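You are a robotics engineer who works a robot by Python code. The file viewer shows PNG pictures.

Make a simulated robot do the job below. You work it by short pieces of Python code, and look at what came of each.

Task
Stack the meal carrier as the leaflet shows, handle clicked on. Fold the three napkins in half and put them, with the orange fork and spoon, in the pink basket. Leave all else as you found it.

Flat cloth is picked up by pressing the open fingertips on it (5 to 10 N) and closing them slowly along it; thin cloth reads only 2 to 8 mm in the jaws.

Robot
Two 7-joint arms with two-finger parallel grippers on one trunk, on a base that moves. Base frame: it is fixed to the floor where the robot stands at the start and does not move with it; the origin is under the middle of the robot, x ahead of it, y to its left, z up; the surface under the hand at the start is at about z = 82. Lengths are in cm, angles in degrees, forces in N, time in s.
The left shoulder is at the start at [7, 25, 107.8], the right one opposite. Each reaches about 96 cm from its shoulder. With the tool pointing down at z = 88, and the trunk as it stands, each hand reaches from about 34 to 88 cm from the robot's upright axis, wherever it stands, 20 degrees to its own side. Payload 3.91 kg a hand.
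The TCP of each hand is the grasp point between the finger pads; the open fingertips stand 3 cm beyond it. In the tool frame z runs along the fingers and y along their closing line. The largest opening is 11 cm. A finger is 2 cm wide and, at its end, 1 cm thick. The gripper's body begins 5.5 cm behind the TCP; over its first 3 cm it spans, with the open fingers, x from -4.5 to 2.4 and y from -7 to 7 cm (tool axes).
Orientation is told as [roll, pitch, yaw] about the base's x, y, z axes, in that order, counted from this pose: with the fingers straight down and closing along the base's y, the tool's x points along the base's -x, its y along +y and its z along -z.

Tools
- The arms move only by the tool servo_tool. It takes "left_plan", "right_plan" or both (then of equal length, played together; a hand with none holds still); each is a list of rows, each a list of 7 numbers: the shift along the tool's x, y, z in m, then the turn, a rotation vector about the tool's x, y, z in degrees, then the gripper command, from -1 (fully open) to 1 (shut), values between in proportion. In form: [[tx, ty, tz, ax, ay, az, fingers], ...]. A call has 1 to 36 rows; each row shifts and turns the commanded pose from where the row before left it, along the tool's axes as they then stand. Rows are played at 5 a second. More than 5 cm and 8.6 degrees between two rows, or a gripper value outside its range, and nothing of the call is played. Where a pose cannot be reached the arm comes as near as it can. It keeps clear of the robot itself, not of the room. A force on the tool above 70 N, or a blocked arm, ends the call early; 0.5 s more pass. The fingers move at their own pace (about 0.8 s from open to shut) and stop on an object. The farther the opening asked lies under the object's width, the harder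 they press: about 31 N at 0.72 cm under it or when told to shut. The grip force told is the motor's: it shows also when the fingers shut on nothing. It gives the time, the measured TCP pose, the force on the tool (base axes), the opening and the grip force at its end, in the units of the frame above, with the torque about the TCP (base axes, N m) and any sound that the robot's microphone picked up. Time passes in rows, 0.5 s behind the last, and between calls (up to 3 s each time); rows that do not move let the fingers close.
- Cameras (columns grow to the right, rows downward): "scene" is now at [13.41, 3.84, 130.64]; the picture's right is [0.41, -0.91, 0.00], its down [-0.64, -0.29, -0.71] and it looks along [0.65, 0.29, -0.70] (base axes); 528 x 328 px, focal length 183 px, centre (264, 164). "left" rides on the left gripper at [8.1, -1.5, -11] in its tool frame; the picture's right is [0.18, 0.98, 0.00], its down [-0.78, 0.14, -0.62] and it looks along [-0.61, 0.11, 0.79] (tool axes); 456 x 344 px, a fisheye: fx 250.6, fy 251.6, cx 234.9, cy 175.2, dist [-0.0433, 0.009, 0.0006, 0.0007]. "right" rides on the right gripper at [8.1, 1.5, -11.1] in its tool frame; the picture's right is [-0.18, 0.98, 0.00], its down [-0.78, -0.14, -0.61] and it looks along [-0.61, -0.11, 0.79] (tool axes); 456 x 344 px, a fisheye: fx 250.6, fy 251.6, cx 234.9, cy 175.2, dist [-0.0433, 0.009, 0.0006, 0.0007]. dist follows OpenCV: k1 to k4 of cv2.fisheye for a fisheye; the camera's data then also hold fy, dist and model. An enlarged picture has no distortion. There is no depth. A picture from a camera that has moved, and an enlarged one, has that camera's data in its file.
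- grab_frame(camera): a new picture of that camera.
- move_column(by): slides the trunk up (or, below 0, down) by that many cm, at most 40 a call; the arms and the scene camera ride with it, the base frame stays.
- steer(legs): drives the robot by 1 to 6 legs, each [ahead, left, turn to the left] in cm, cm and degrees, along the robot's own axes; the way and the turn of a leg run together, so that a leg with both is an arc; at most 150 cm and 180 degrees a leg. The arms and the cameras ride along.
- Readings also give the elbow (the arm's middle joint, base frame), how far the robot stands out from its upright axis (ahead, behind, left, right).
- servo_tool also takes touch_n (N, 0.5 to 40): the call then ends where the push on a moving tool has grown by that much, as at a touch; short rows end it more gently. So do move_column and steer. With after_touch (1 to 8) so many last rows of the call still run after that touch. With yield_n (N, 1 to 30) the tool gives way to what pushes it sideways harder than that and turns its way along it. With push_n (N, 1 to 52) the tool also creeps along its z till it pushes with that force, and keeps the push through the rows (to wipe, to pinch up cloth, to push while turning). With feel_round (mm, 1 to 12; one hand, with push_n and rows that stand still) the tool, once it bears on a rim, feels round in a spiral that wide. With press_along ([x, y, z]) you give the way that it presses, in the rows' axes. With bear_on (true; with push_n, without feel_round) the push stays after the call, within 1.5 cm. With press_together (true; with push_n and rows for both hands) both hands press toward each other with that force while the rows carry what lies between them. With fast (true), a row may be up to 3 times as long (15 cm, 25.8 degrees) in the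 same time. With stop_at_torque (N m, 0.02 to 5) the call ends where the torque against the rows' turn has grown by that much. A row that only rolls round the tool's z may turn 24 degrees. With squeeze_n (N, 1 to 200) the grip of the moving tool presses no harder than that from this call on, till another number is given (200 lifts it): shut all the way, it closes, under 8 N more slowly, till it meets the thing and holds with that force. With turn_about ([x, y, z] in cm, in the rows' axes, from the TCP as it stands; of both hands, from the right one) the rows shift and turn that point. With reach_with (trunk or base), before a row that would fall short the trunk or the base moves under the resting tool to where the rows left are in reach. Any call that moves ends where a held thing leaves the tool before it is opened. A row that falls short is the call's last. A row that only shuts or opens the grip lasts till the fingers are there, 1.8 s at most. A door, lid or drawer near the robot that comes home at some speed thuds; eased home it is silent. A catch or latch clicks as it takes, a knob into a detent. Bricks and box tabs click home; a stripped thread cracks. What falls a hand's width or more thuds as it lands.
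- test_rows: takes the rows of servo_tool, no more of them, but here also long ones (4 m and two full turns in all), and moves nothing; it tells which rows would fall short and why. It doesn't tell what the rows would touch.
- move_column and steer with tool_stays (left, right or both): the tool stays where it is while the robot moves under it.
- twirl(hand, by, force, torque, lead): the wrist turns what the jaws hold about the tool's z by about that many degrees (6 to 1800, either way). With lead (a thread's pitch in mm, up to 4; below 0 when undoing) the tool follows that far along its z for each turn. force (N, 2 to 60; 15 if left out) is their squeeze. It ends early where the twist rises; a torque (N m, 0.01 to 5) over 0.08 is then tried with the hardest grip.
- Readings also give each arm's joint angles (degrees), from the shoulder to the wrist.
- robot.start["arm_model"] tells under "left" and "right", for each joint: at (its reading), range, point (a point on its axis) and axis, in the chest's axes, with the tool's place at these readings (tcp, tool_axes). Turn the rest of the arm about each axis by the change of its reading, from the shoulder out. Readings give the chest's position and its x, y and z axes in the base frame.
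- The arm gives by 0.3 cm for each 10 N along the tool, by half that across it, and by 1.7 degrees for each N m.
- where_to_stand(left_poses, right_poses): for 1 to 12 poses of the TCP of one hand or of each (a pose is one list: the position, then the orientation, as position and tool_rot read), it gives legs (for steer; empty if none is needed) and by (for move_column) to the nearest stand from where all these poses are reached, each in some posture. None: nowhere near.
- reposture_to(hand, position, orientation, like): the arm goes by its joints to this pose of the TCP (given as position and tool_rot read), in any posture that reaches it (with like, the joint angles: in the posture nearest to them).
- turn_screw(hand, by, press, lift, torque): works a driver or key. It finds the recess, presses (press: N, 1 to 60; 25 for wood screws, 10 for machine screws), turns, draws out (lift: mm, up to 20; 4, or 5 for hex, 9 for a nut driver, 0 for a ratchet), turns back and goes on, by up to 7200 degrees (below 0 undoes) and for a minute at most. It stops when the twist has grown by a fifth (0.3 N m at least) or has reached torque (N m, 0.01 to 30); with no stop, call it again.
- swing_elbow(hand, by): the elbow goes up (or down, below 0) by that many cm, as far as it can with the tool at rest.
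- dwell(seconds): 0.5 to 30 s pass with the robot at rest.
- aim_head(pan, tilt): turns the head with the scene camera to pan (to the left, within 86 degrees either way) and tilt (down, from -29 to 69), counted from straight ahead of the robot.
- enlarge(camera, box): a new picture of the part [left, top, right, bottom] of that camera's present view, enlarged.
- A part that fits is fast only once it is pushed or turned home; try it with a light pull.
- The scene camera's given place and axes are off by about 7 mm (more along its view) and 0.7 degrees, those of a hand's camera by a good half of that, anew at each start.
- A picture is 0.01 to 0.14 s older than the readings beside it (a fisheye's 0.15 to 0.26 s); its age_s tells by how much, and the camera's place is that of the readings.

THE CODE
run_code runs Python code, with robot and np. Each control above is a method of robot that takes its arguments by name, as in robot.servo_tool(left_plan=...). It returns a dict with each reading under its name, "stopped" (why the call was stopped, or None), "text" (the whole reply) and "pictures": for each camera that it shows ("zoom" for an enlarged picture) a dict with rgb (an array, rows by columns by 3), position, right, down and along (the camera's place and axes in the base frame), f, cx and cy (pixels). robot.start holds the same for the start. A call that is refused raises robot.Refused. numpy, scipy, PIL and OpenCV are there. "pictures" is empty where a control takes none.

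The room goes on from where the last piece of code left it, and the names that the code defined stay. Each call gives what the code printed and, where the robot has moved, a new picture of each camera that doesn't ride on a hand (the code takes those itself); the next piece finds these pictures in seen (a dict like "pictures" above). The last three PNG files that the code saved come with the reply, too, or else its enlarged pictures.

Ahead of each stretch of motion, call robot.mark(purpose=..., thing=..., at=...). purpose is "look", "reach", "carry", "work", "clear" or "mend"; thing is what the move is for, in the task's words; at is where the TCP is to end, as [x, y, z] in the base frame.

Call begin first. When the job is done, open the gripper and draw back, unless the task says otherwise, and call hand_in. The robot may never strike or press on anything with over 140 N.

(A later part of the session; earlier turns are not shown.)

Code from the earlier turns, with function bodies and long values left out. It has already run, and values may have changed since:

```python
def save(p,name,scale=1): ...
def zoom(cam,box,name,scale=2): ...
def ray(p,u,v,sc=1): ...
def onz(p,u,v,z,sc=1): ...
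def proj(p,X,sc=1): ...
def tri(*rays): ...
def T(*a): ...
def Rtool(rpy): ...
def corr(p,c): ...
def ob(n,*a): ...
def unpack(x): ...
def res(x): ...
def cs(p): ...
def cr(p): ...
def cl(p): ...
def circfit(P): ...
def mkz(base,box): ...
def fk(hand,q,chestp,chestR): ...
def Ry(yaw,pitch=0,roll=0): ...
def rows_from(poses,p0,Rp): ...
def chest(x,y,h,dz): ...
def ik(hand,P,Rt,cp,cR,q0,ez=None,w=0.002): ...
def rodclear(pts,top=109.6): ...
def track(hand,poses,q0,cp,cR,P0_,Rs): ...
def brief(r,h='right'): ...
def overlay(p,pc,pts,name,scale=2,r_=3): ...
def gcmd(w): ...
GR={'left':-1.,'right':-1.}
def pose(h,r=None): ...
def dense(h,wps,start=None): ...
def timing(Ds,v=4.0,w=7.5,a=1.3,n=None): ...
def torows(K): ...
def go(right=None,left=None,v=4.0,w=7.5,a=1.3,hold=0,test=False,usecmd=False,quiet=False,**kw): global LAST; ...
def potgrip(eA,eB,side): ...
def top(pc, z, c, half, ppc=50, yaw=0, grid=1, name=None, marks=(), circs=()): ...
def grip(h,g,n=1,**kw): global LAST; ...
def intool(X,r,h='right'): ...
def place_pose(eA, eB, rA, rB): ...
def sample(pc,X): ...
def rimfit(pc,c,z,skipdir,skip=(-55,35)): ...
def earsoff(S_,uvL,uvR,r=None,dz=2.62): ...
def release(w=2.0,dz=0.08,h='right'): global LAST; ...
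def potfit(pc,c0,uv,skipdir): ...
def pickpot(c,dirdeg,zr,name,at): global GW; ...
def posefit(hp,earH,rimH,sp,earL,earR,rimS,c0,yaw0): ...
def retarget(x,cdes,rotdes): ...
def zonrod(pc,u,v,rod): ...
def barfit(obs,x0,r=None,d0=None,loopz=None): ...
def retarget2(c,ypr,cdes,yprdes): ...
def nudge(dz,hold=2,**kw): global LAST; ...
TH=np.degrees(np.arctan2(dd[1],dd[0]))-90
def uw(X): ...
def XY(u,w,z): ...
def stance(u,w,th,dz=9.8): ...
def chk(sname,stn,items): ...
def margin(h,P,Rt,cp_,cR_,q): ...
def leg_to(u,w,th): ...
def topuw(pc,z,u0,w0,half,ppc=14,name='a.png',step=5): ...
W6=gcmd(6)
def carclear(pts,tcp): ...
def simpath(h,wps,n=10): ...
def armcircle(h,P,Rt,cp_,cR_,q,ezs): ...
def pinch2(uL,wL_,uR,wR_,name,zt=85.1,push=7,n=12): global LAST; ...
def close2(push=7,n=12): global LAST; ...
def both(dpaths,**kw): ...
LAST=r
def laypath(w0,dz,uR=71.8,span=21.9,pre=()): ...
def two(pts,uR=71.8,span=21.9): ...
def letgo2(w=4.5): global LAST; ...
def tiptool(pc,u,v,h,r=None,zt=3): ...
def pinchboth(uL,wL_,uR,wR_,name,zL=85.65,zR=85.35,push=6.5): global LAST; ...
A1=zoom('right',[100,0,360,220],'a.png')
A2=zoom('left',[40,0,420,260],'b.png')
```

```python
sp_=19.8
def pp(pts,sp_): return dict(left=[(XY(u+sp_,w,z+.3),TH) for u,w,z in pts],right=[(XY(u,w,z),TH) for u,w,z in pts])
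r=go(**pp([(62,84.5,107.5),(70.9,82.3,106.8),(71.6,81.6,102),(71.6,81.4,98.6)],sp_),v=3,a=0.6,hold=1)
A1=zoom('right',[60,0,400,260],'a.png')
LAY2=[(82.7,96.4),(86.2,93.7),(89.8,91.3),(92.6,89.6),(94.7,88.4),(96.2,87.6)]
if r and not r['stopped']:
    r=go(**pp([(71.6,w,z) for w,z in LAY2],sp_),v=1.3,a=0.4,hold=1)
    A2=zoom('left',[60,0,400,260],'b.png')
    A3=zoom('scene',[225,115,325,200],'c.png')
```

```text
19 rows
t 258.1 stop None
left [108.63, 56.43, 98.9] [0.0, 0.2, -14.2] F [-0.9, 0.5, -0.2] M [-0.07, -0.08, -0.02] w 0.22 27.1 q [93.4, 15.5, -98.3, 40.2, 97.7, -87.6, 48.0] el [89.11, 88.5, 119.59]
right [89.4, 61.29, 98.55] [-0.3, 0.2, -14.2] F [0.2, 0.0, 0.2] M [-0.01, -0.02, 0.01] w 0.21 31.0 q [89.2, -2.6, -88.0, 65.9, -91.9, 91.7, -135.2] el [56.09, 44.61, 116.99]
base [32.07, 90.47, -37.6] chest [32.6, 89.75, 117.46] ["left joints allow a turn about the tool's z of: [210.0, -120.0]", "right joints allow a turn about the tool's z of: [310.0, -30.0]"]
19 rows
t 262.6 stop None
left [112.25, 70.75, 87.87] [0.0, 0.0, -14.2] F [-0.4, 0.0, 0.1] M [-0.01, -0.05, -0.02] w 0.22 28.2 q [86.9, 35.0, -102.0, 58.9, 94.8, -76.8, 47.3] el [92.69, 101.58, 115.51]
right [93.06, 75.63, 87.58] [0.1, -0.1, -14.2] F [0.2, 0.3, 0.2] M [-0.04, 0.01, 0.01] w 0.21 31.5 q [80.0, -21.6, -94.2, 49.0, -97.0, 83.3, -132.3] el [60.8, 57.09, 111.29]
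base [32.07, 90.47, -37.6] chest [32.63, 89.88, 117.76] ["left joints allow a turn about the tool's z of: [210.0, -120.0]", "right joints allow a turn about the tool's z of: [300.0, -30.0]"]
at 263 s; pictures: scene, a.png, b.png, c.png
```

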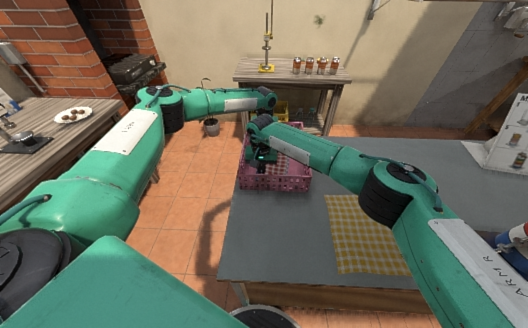

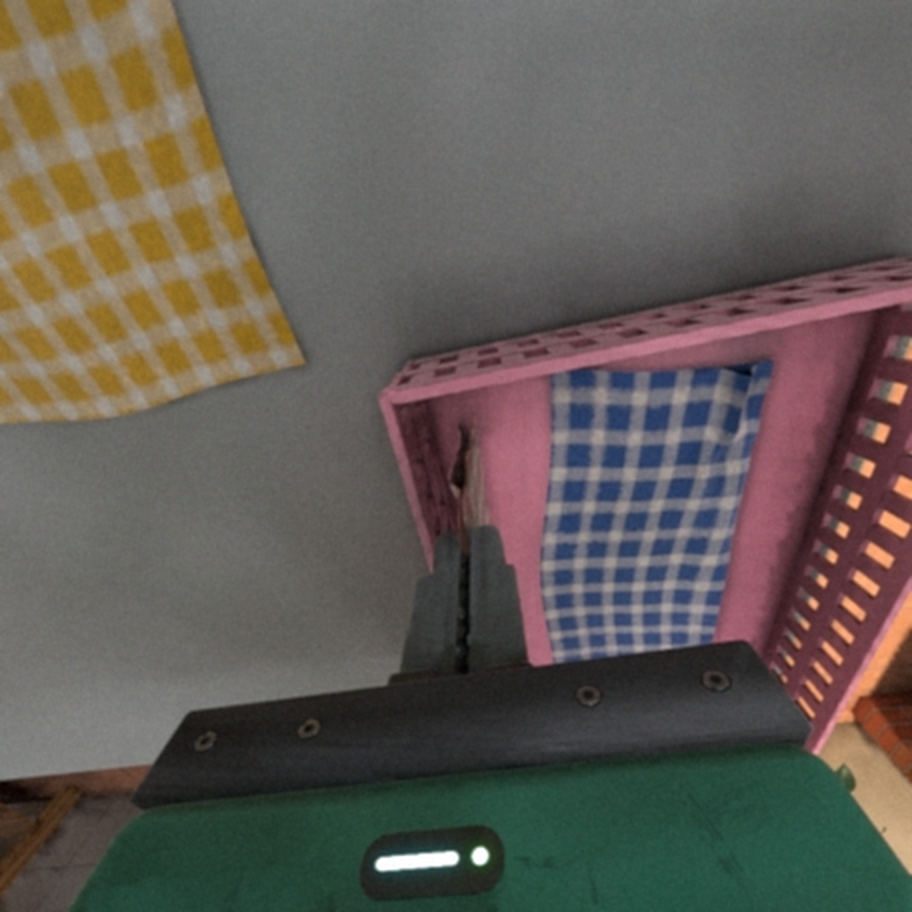

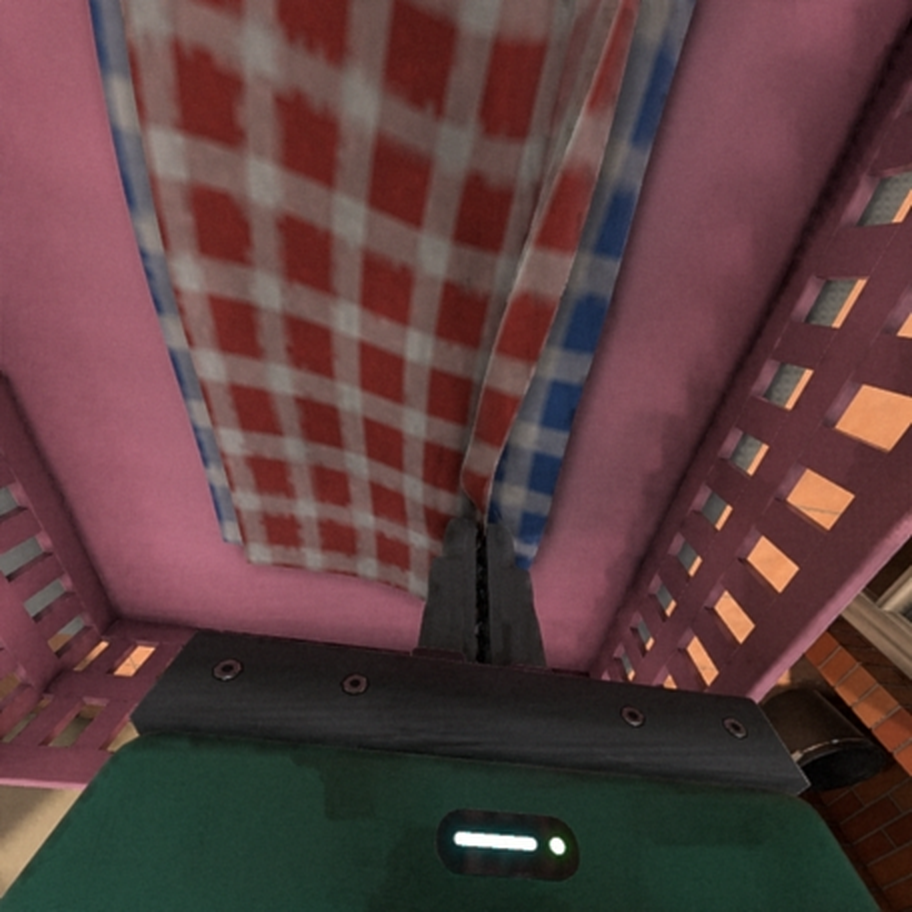

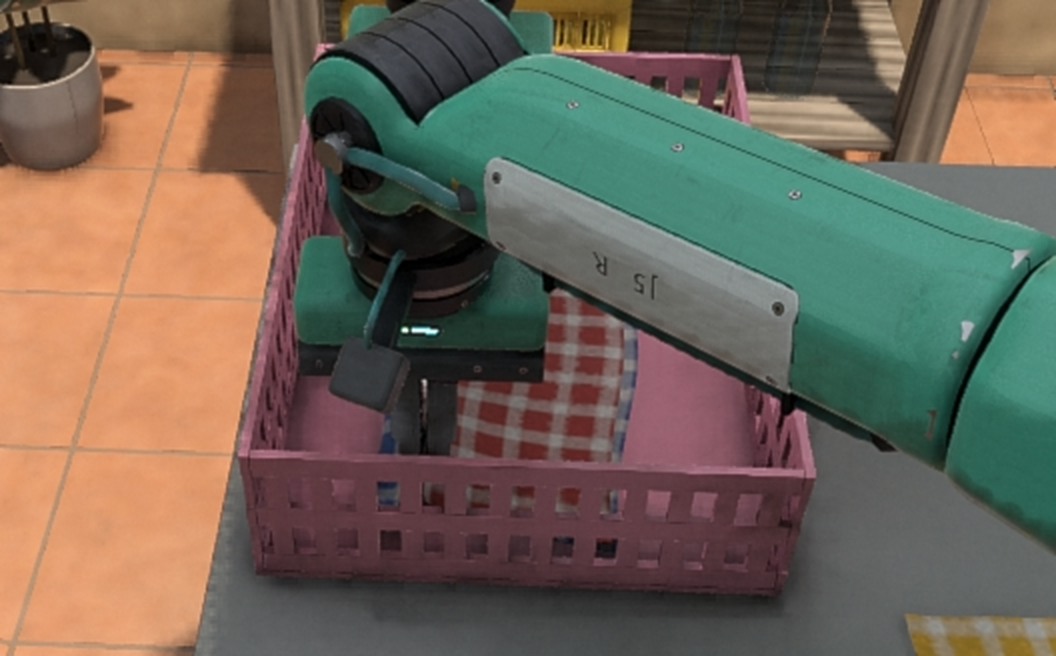

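```python
robot.mark(purpose='clear',thing='red napkin',at=list(XY(71.6,96,99)))
letgo2()
A2=zoom('left',[60,0,400,260],'a.png')
A1=zoom('right',[120,80,340,240],'b.png')
```

```text
t 263.7 stop None
left [112.25, 70.8, 87.97] [0.0, 0.2, -14.2] F [-0.6, 0.3, -0.2] M [-0.04, -0.08, -0.01] w 4.5 0.1 q [86.9, 35.1, -101.9, 58.9, 94.9, -76.9, 47.2] el [92.69, 101.58, 115.51]
right [93.09, 75.62, 87.62] [0.0, 0.0, -14.2] F [0.0, 0.3, 0.5] M [-0.04, 0.0, 0.0] w 4.48 0.1 q [80.0, -21.8, -94.1, 48.7, -96.9, 83.4, -132.5] el [60.8, 57.19, 111.28]
base [32.07, 90.47, -37.6] chest [32.62, 89.88, 117.75] ["left joints allow a turn about the tool's z of: [210.0, -120.0]", "right joints allow a turn about the tool's z of: [300.0, -30.0]"]
at 264 s; pictures: scene, a.png, b.png
```

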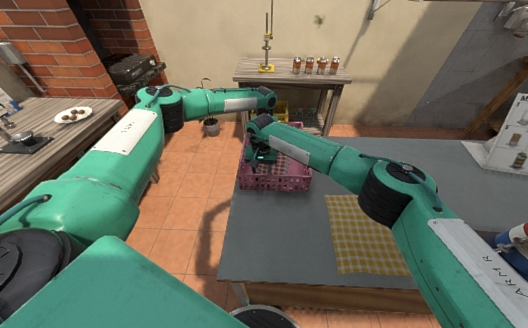

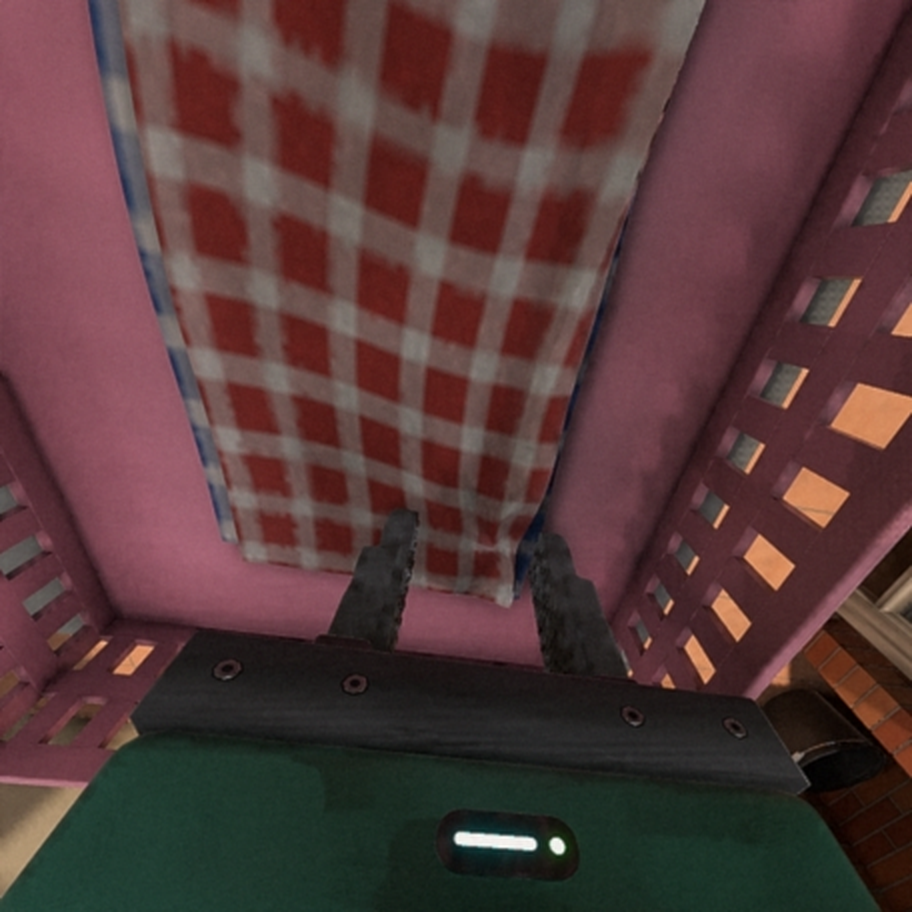

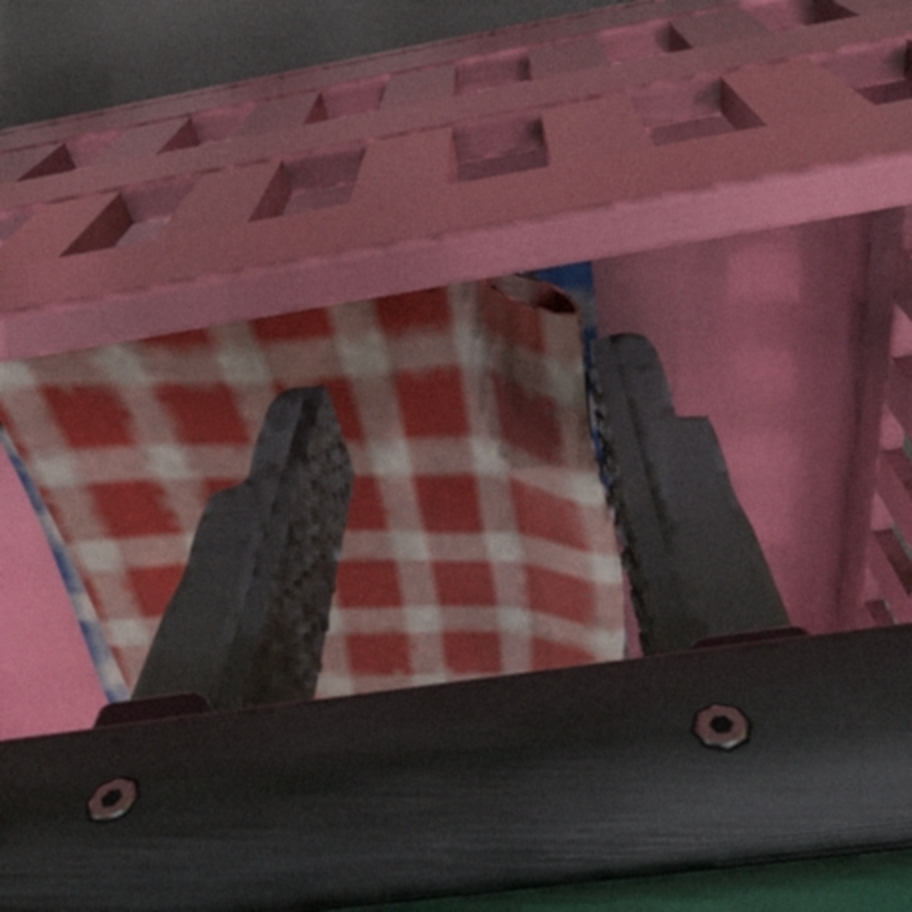

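```python
r=go(left=[(XY(91.4,96.3,89.5),TH,W6),(XY(91.4,96.2,94),TH,W6),(XY(90,94.5,100),TH,W6)],right=[(XY(71.6,96.3,89.2),TH,W6),(XY(71.6,96.2,94),TH,W6),(XY(70,94.5,100),TH,W6)],v=3,a=0.6,quiet=True)
A4=zoom('left',[60,0,400,260],'a.png')
A5=zoom('right',[130,60,330,220],'b.png')
wL=[(XY(76,75,99),TH),(XY(63.8,59.1,89.5),TH)]
wR=[(XY(54,76,99),TH),(XY(41.9,59.7,89.5),TH)]
simpath('right',wR,5)
go(left=wL,right=wR,test=True)
```

```text
[ 70.  94. 100.] [  90.  -17.  -88.   59.  -91.   92. -128.] 0.0 [ 45.  67. 118.] 36.4
[ 64.  87. 100.] [  89.   -2.  -87.   82.  -91.   92. -120.] 0.0 [ 43.  56. 117.] 26.5
[57. 80. 99.] [  89.   12.  -87.   99.  -91.   93. -116.] 0.0 [ 39.  48. 117.] 19.7
[52. 73. 98.] [  88.   24.  -88.  112.  -91.   92. -116.] 0.0 [ 34.  41. 116.] 17.1
[47. 66. 95.] [  85.   38.  -90.  121.  -95.   89. -120.] 0.0 [ 26.  35. 114.] 19.3
[42. 60. 90.] [  80.   50.  -94.  126. -102.   84. -127.] 0.0 [ 18.  32. 113.] 21.8
15 rows every row is in reach
at 266 s; pictures: scene, a.png, b.png
```

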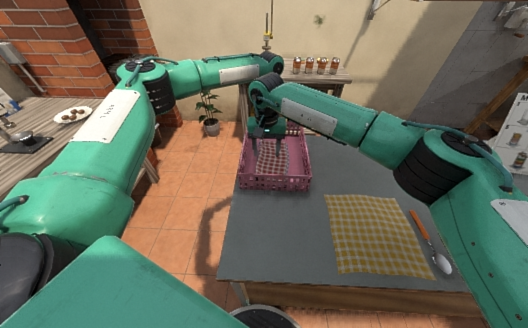

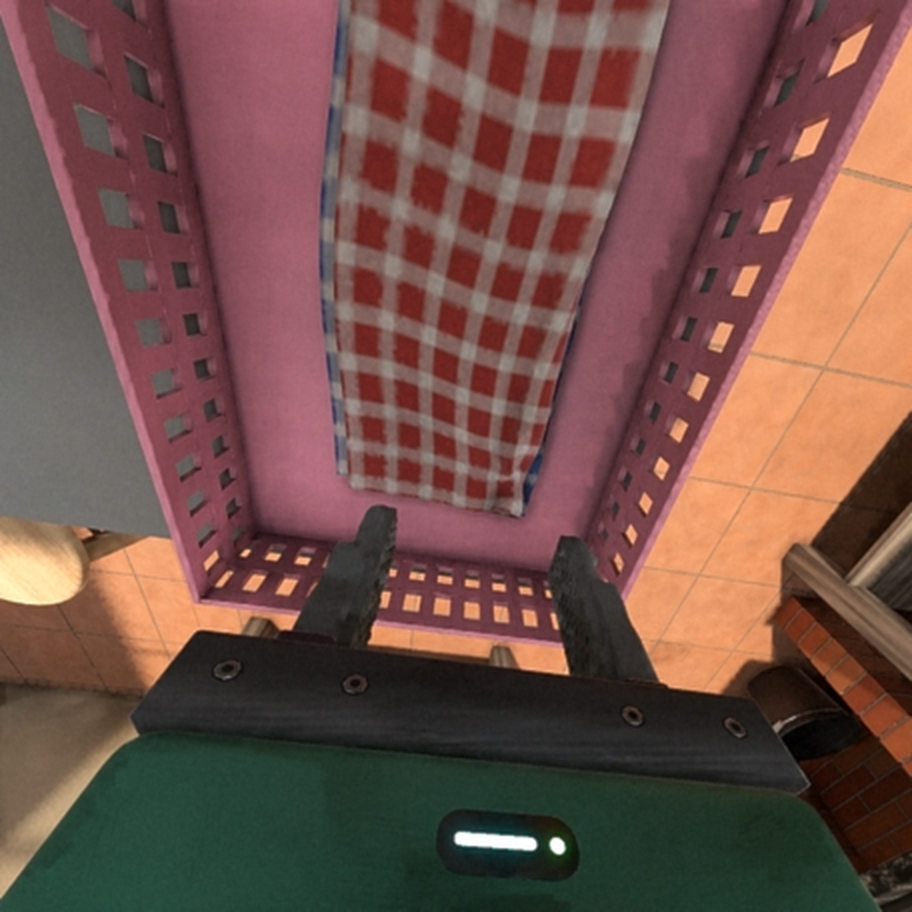

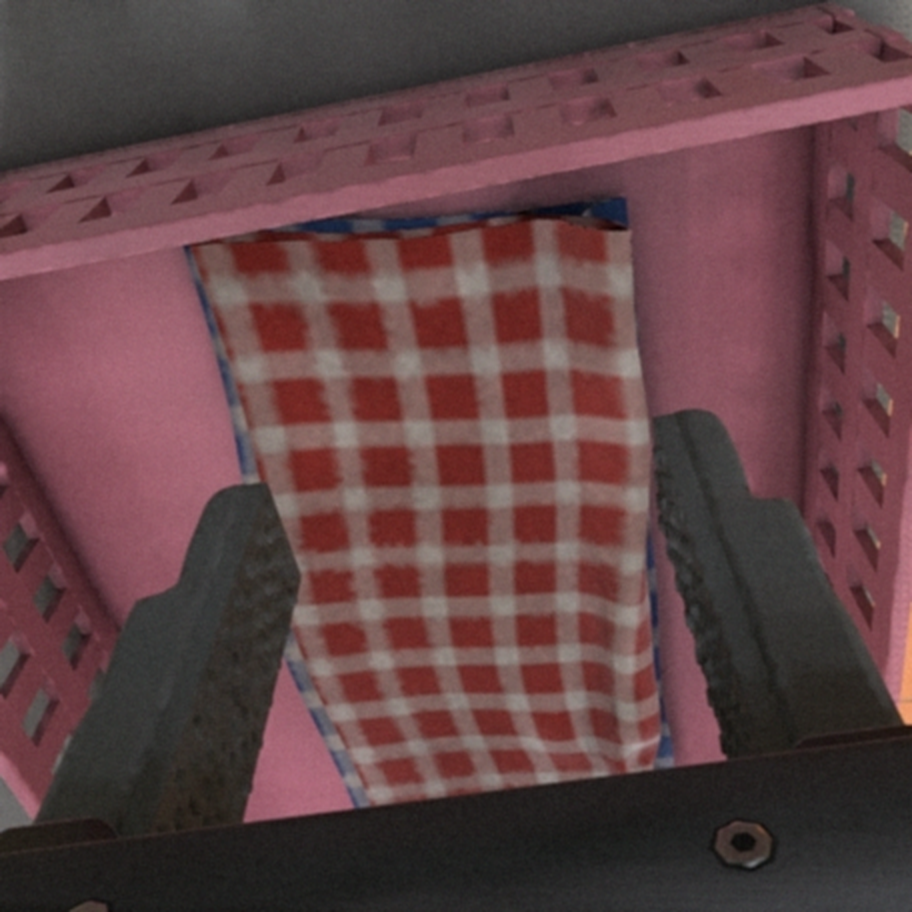

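```python
robot.mark(purpose='reach',thing='yellow napkin',at=list(XY(41.9,59.7,85.1)))
r=go(left=wL,right=wR)
print(uw(pose('left')[0]),uw(pose('right')[0]))
A1=zoom('right',[60,0,400,260],'a.png')
A2=zoom('left',[40,0,420,260],'b.png')
```

```text
15 rows
t 270.3 stop None
left [76.39, 41.63, 89.29] [0.2, -0.1, -14.3] F [-0.5, 0.0, 0.1] M [-0.01, -0.06, -0.01] w 6.1 0.1 q [89.6, -3.1, -103.6, 62.0, 95.9, -77.9, 88.1] el [81.91, 77.78, 116.21]
right [55.22, 47.8, 89.54] [0.0, 0.1, -14.7] F [0.0, 0.3, 0.1] M [-0.03, -0.01, 0.0] w 6.08 0.0 q [79.9, 50.3, -92.6, 126.8, -101.5, 85.7, -126.1] el [25.18, 26.4, 112.0]
base [32.07, 90.47, -37.6] chest [32.37, 89.61, 116.82] ["left joints allow a turn about the tool's z of: [260.0, -80.0]", "right joints allow a turn about the tool's z of: [300.0, -40.0]"]
[63.8  59.15 89.29] [41.76 59.92 89.54]
at 270 s; pictures: scene, a.png, b.png
```

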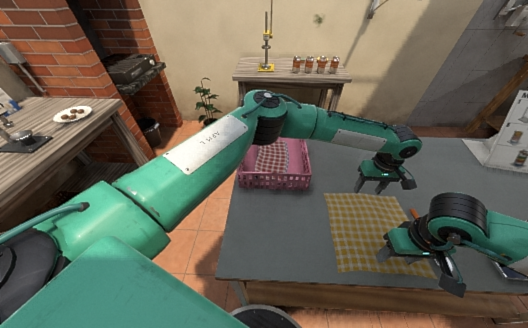

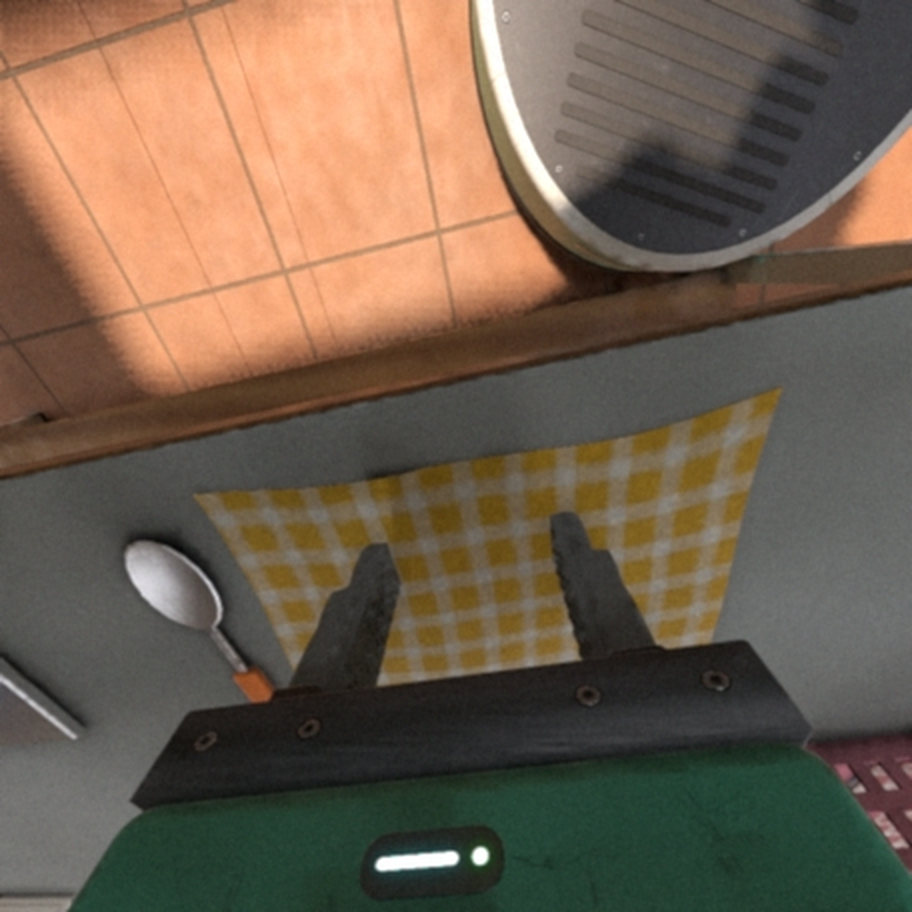

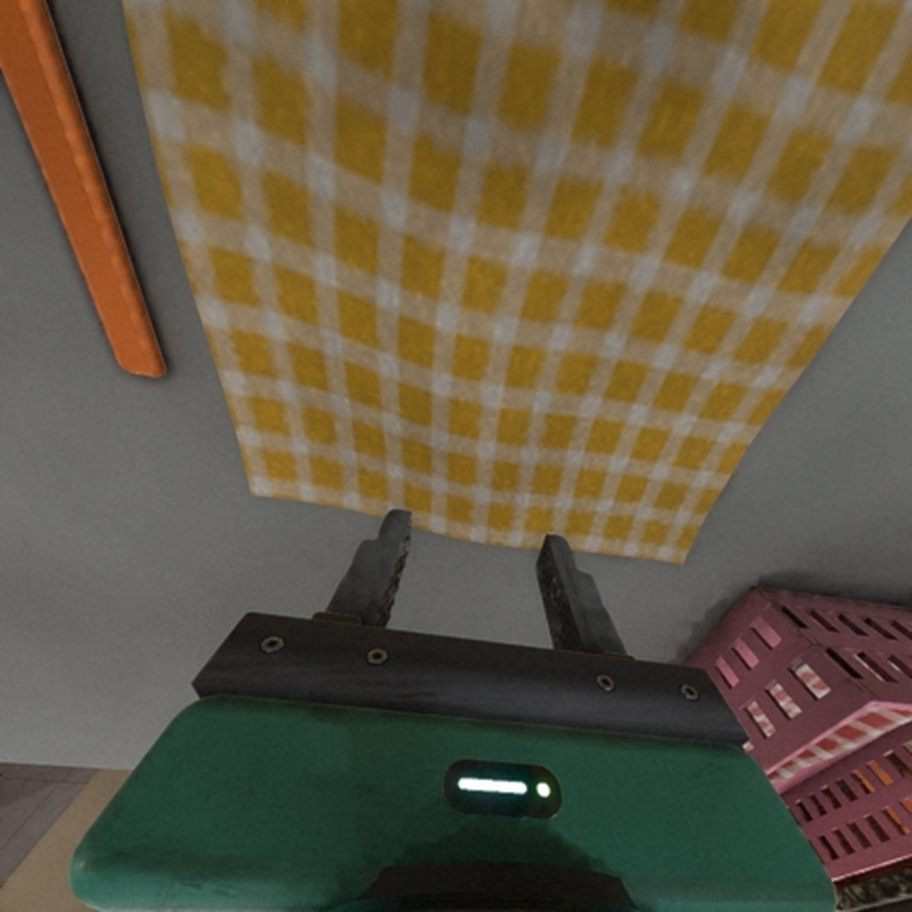

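```python
nr=[uw(onz(cr(A1),u,v,82.0,2))[:2] for u,v in((193,494),(490,456),(781,388))]
fr=[uw(onz(cl(A2),u,v,82.2,2))[:2] for u,v in((251,494),(475,541),(684,563))]
print(nr,fr)
wr=(nr[0][1]+nr[2][1])/2-.55;wl=(fr[0][1]+fr[2][1])/2-.55;ur=nr[1][0]+2.2;ul=fr[1][0]-3.0;print(ur,wr,ul,wl)
print('spoon end',uw(onz(cl(A2),141,373,82.8,2)))
ok=pinchboth(ul,wl,ur,wr,'yellow napkin')
print(uw(pose('left')[0]),uw(pose('right')[0]))
A1=zoom('right',[60,0,400,260],'a.png')
A2=zoom('left',[40,0,420,260],'b.png')
```

```text
[array([38.96, 47.28]), array([39.84, 61.13]), array([39.38, 73.02])] [array([65.39, 46.92]), array([66.11, 59.5 ]), array([65.32, 72.85])]
42.0428650143287 59.60345783419305 63.10889085370346 59.334519157799775
spoon end [60.17 43.86 82.8 ]
5 rows
t 272.6 stop None
left [75.76, 41.97, 85.65] [0.2, -0.1, -14.2] F [-0.6, 0.2, -0.3] M [-0.02, -0.08, -0.01] w 6.1 0.0 q [86.6, -3.4, -104.6, 61.8, 93.5, -75.7, 88.9] el [81.6, 77.7, 114.01]
right [55.47, 47.4, 85.36] [0.0, 0.2, -14.1] F [0.0, 0.1, 0.2] M [-0.01, 0.0, -0.01] w 6.08 0.1 q [76.0, 49.7, -94.8, 124.2, -106.5, 82.5, -127.7] el [25.31, 26.71, 110.11]
base [32.07, 90.47, -37.6] chest [32.35, 89.61, 116.82] ["left joints allow a turn about the tool's z of: [260.0, -80.0]", "right joints allow a turn about the tool's z of: [310.0, -40.0]"]
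t 274.4 stop None
left [75.77, 41.98, 85.43] [-0.2, -0.2, -14.2] F [0.4, 0.7, 6.8] M [0.03, -0.16, 0.01] w 5.81 2.0 q [86.2, -3.4, -104.6, 61.7, 93.1, -75.3, 88.9] el [81.58, 77.72, 113.69]
right [55.41, 47.42, 85.05] [0.2, 0.3, -14.2] F [-1.1, 1.0, 6.2] M [-0.15, 0.11, -0.05] w 5.95 0.2 q [75.6, 49.6, -94.9, 123.8, -106.6, 82.2, -127.9] el [25.3, 26.69, 109.9]
base [32.07, 90.47, -37.6] chest [32.28, 89.73, 116.84] ["left joints allow a turn about the tool's z of: [260.0, -80.0]", "right joints allow a turn about the tool's z of: [310.0, -40.0]"]
t 282.1 stop None
left [75.73, 41.97, 85.43] [-0.2, -0.3, -14.4] F [0.1, 0.3, 7.0] M [0.01, -0.11, -0.04] w 0.58 4.2 q [86.2, -3.4, -104.5, 61.9, 93.0, -75.3, 88.9] el [81.6, 77.81, 113.7]
right [55.41, 47.45, 85.05] [0.1, -0.1, -14.2] F [1.4, -0.2, 6.1] M [0.0, 0.06, 0.01] w 0.21 28.2 q [75.4, 49.7, -94.8, 124.1, -107.2, 82.1, -127.7] el [25.19, 26.7, 109.8]
base [32.07, 90.47, -37.6] chest [32.3, 89.7, 116.84] ["left joints allow a turn about the tool's z of: [260.0, -80.0]", "right joints allow a turn about the tool's z of: [310.0, -40.0]"]
[63.07 59.31 85.43] [42.03 59.63 85.05]
at 282 s; pictures: scene, a.png, b.png
```

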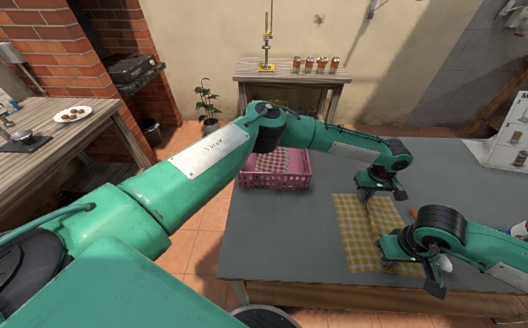

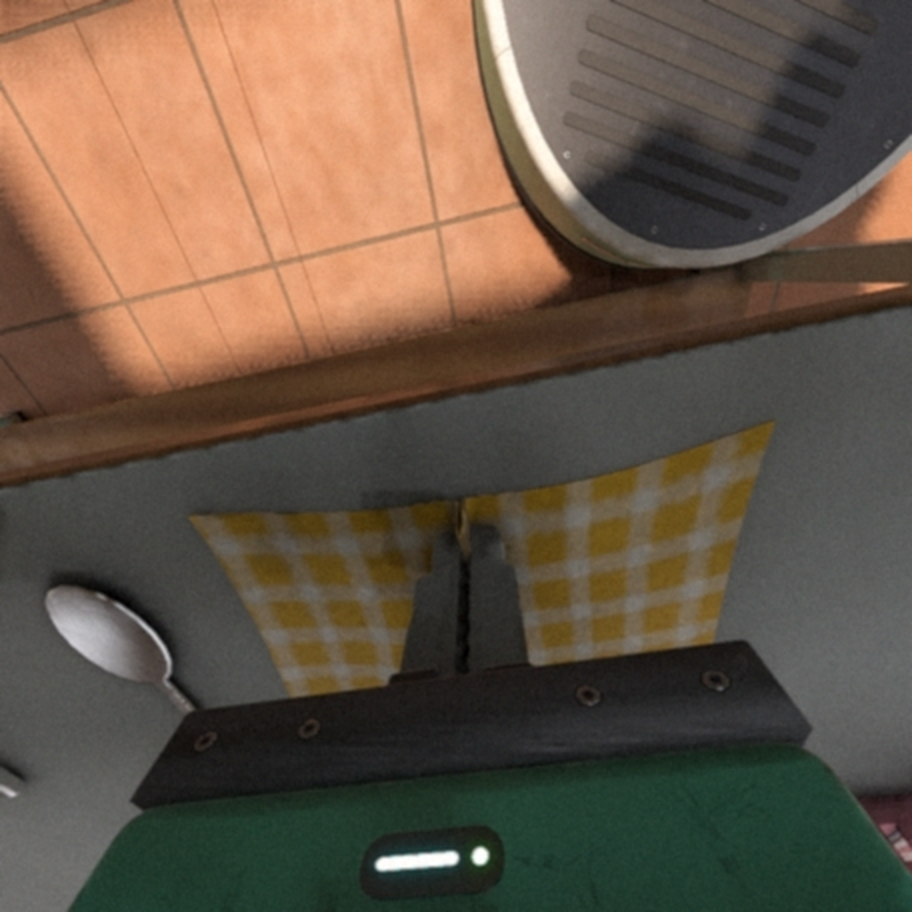

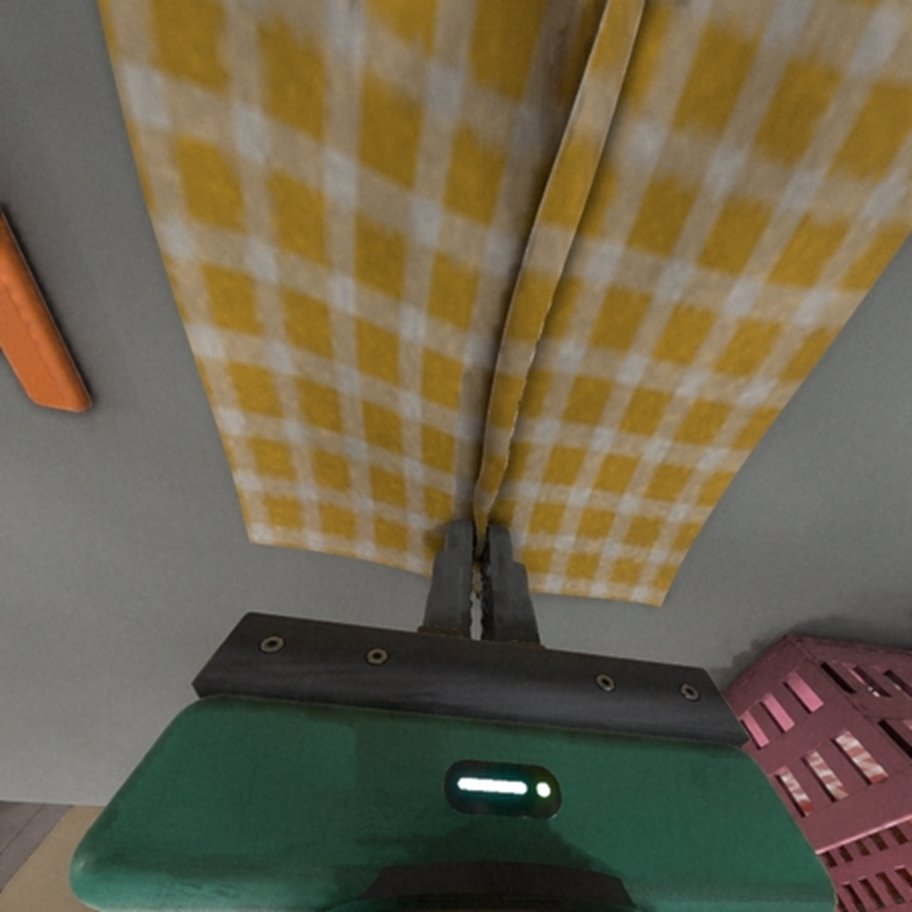

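```python
print('corners',[uw(onz(cr(A1),u,v,82,2))[:2] for u,v in((189,516),(775,420))],[uw(onz(cl(A2),u,v,82.3,2))[:2] for u,v in((251,541),(662,606))])
robot.mark(purpose='carry',thing='yellow napkin',at=list(XY(71.6,96,88.3)))
r=go(left=[(XY(62.95,59.35,92.4),TH),(XY(63.8,60.5,102),TH),(XY(66.8,63,107.8),TH)],right=[(XY(42.05,59.6,92),TH),(XY(43,60.6,101.7),TH),(XY(46,63,107.5),TH)],v=2.5,a=0.3,hold=2)
A1=zoom('right',[100,0,360,220],'a.png')
A2=zoom('left',[40,0,420,260],'b.png')
A3=zoom('scene',[320,130,500,280],'c.png')
```

```text
corners [array([38.77, 49.86]), array([39.13, 69.97])] [array([65.01, 48.83]), array([65.29, 69.92])]
20 rows
t 286.2 stop None
left [80.34, 44.53, 107.44] [0.2, 0.4, -14.1] F [-0.8, 0.2, -0.3] M [-0.03, -0.05, -0.01] w 0.19 30.5 q [102.2, 3.3, -94.4, 64.8, 102.7, -91.9, 85.0] el [84.0, 81.7, 125.09]
right [60.11, 49.65, 107.31] [0.0, 0.3, -14.2] F [0.1, 0.1, 0.5] M [-0.03, -0.03, 0.0] w 0.21 27.5 q [95.4, 41.5, -80.2, 120.1, -79.7, 99.7, -123.9] el [31.41, 27.21, 120.1]
base [32.07, 90.47, -37.6] chest [32.38, 89.65, 116.81] ["left joints allow a turn about the tool's z of: [250.0, -90.0]", "right joints allow a turn about the tool's z of: [300.0, -50.0]"]
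at 287 s; pictures: scene, a.png, b.png, c.png
```

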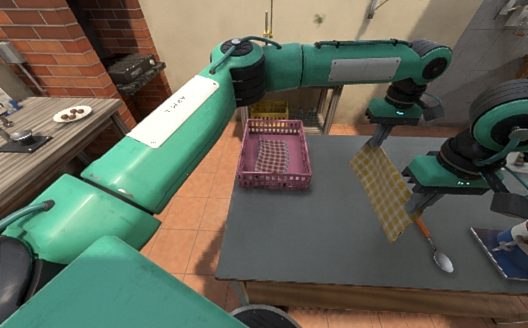

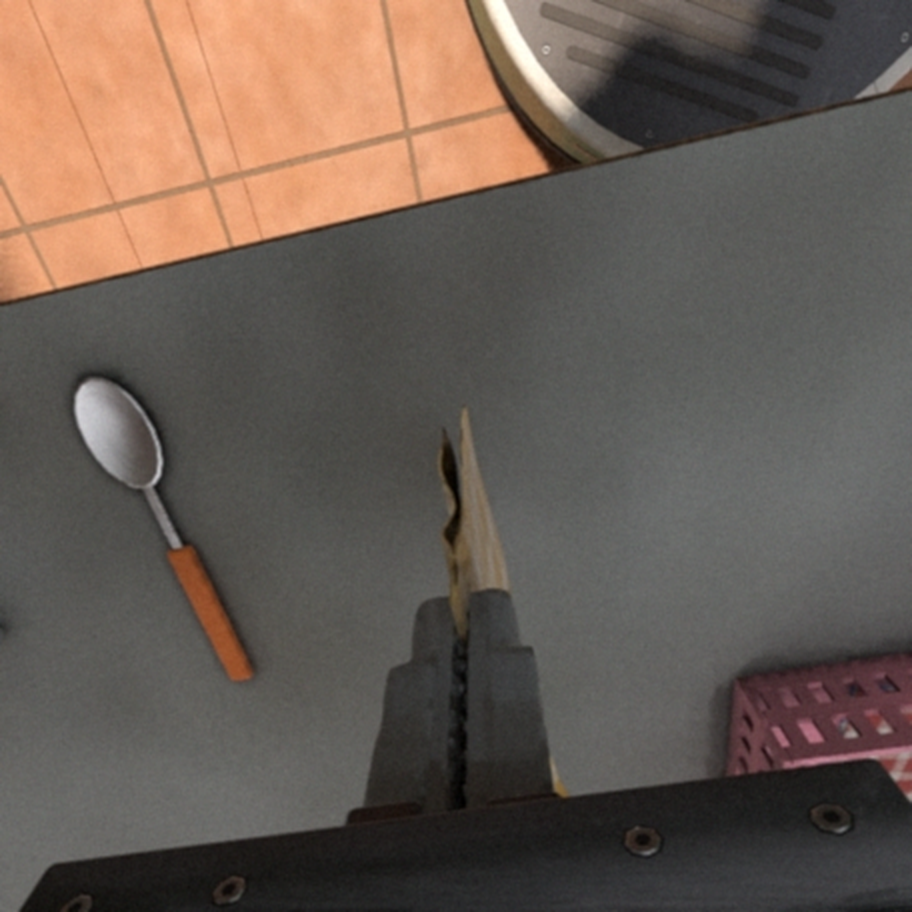

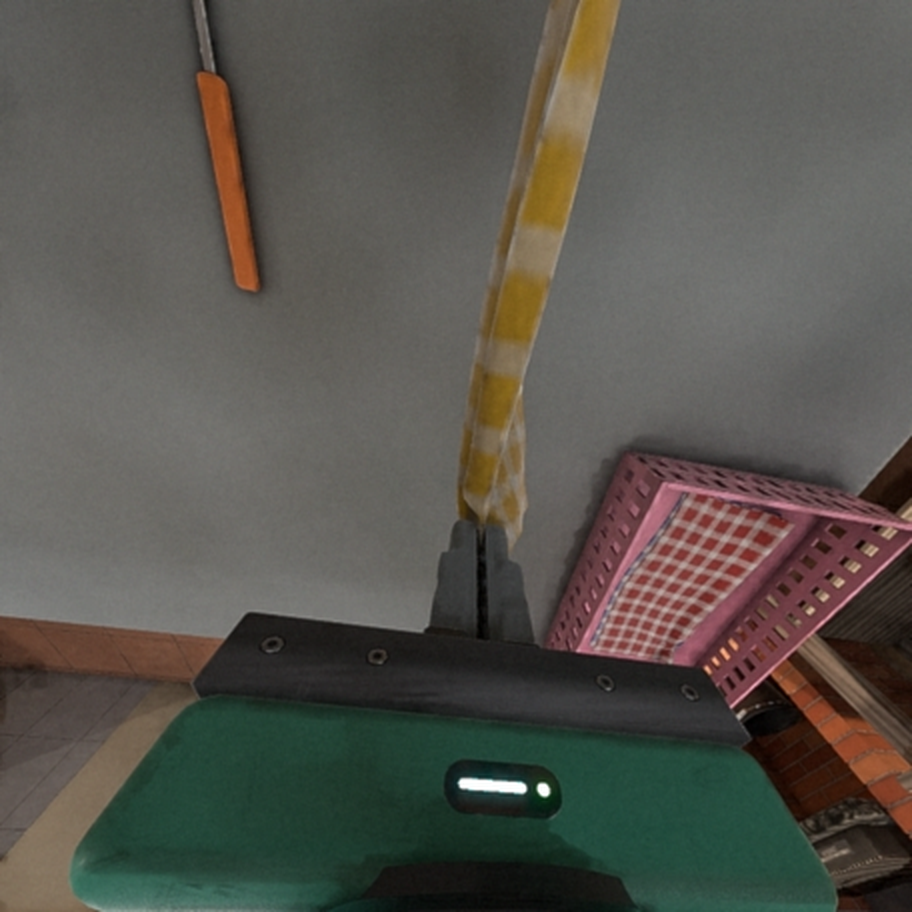

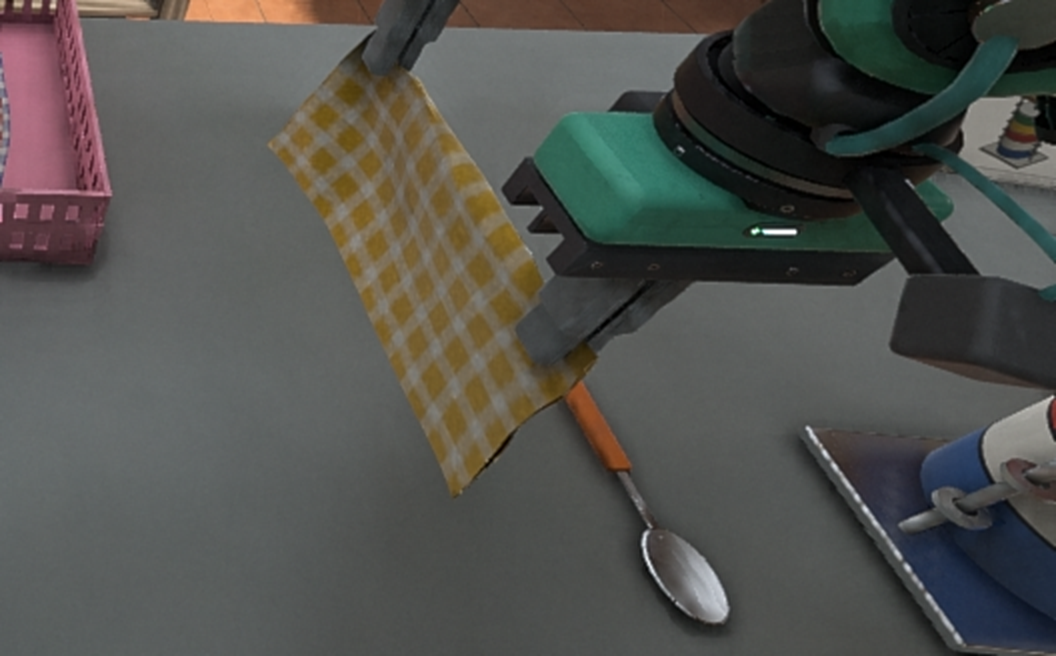

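```python
print('spoon',[uw(onz(cr(A1),u,v,82.8,2)) for u,v in((182,548),(242,679),(93,377))],[uw(onz(cl(A2),u,v,83.1,2)) for u,v in((208,73),(249,290))])
SPA1,SPA2=A1,A2
sp_=20.8
r=go(**pp([(61,76,107.6),(70.7,82.2,106.6),(71.6,81.7,102),(71.6,81.4,98.7)],sp_),v=3,a=0.6,hold=2)
LAY3=[(82.7,96.5),(86.2,94.0),(89.8,91.8),(92.6,90.2),(94.7,89.1),(96.2,88.3)]
if r and not r['stopped']:
    r=go(**pp([(71.6,w,z) for w,z in LAY3],sp_),v=1.3,a=0.4,hold=1)
    A2=zoom('left',[60,0,400,260],'b.png')
    A3=zoom('scene',[225,115,325,200],'c.png')
```

```text
spoon [array([49.92, 44.18, 82.8 ]), array([59.78, 43.75, 82.8 ]), array([40.43, 44.05, 82.8 ])] [array([50.31, 43.63, 83.1 ]), array([60.21, 43.87, 83.1 ])]
20 rows
t 291.3 stop None
left [109.62, 56.23, 99.04] [0.0, -0.2, -14.1] F [-0.8, 0.2, -0.2] M [-0.02, -0.07, 0.0] w 0.19 30.8 q [93.6, 13.8, -98.1, 35.9, 97.6, -88.2, 45.5] el [88.59, 87.39, 119.09]
right [89.39, 61.34, 98.77] [-0.1, -0.1, -14.2] F [-0.1, -0.1, -0.2] M [0.0, -0.04, 0.01] w 0.21 27.1 q [90.5, -2.4, -88.9, 66.1, -90.3, 91.0, -135.1] el [56.0, 44.51, 117.3]
base [32.07, 90.47, -37.6] chest [32.59, 89.75, 116.9] ["left joints allow a turn about the tool's z of: [210.0, -130.0]", "right joints allow a turn about the tool's z of: [300.0, -30.0]"]
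19 rows
t 295.6 stop None
left [113.25, 70.42, 88.51] [0.0, 0.2, -14.5] F [-0.8, -0.1, 0.1] M [0.0, -0.1, 0.0] w 0.19 30.5 q [87.1, 34.1, -99.6, 56.1, 94.2, -79.3, 45.2] el [92.71, 100.9, 114.69]
right [93.11, 75.7, 88.36] [0.2, 0.1, -14.2] F [-0.2, 0.1, 0.5] M [-0.02, -0.04, 0.0] w 0.21 27.7 q [82.2, -21.5, -94.3, 49.7, -94.7, 83.9, -131.9] el [60.9, 56.89, 111.6]
base [32.07, 90.47, -37.6] chest [32.65, 89.88, 116.7] ["left joints allow a turn about the tool's z of: [210.0, -130.0]", "right joints allow a turn about the tool's z of: [300.0, -30.0]"]
at 296 s; pictures: scene, b.png, c.png
```

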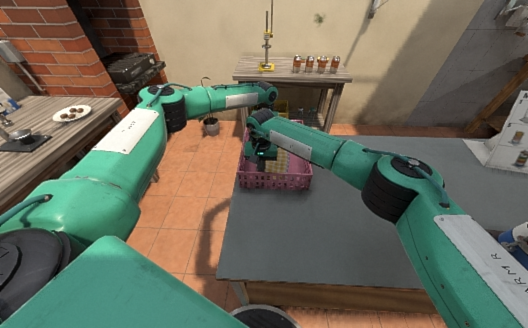

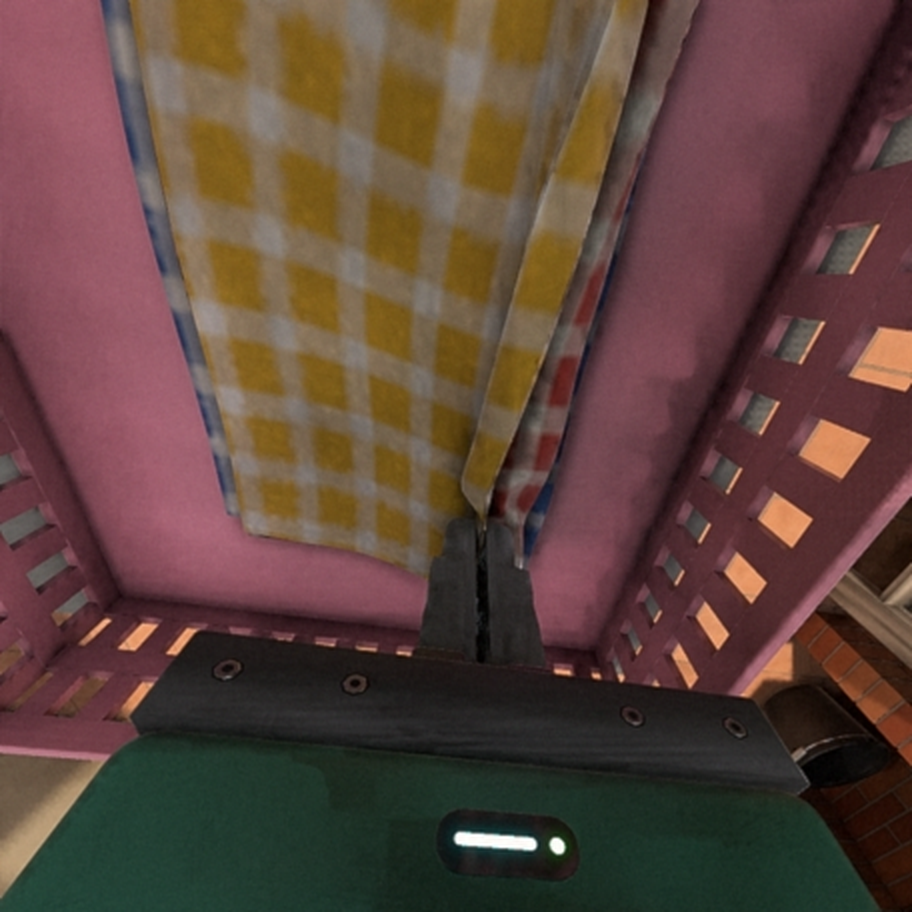

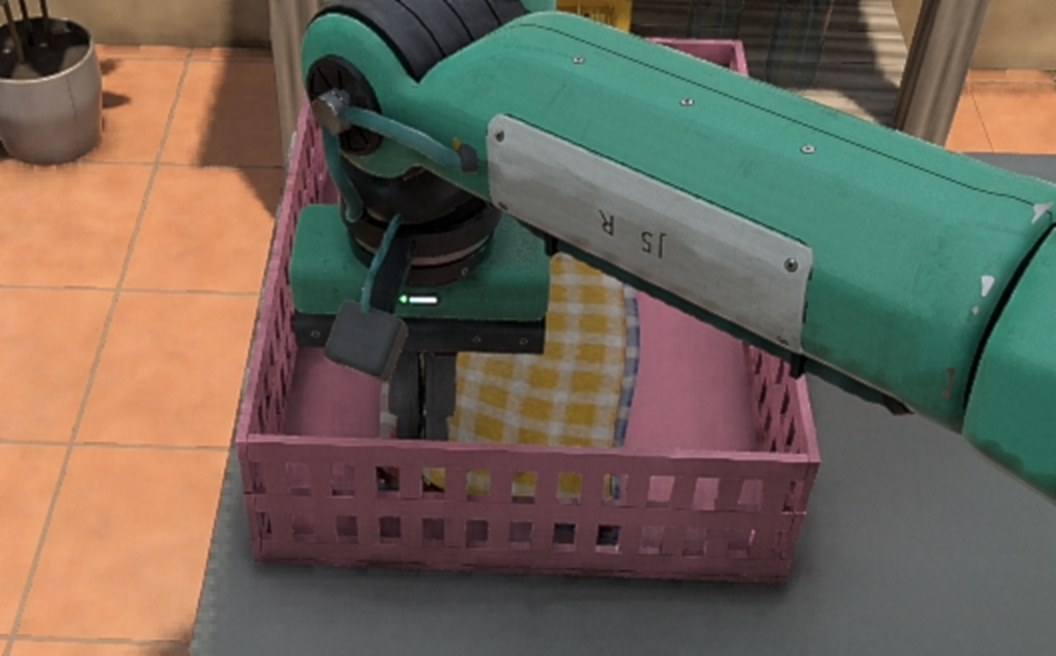

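```python
robot.mark(purpose='clear',thing='yellow napkin',at=list(XY(70,94.5,101)))
letgo2(5.5)
A2=zoom('left',[60,0,400,260],'c.png')
r=go(left=[(XY(92.4,96.3,94.5),TH),(XY(90,94.5,101),TH)],right=[(XY(71.6,96.3,94.5),TH),(XY(70,94.5,101),TH)],v=3,a=0.6)
A4=zoom('left',[60,0,400,260],'a.png')
A5=zoom('right',[130,60,330,220],'b.png')
```

```text
t 296.8 stop None
left [113.26, 70.36, 88.5] [-0.1, 0.4, -14.5] F [-0.6, -0.2, -0.1] M [0.03, -0.09, -0.01] w 5.52 0.1 q [87.6, 33.8, -101.1, 55.7, 95.5, -78.6, 44.8] el [92.59, 100.69, 115.1]
right [93.11, 75.72, 88.35] [0.2, 0.2, -14.2] F [0.0, 0.1, 0.5] M [-0.02, 0.0, 0.0] w 5.46 0.0 q [82.0, -21.7, -94.4, 49.4, -94.7, 83.9, -132.0] el [60.88, 56.99, 111.72]
base [32.07, 90.47, -37.6] chest [32.63, 89.89, 116.91] ["left joints allow a turn about the tool's z of: [210.0, -130.0]", "right joints allow a turn about the tool's z of: [300.0, -30.0]"]
10 rows
t 299.2 stop None
left [110.48, 69.52, 101.0] [-0.1, -0.1, -14.5] F [-0.5, 0.0, -0.2] M [0.0, -0.06, -0.01] w 5.52 0.2 q [97.8, 36.2, -99.0, 64.3, 97.3, -88.5, 50.9] el [92.61, 102.48, 120.99]
right [91.08, 74.35, 100.99] [0.2, -0.3, -14.2] F [0.1, 0.0, 0.1] M [0.01, 0.01, 0.0] w 5.46 0.1 q [92.5, -16.2, -87.5, 59.8, -89.2, 92.3, -127.5] el [60.11, 53.11, 118.51]
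base [32.07, 90.47, -37.6] chest [32.62, 89.87, 116.73] ["left joints allow a turn about the tool's z of: [220.0, -120.0]", "right joints allow a turn about the tool's z of: [300.0, -40.0]"]
at 299 s; pictures: scene, c.png, a.png, b.png
```

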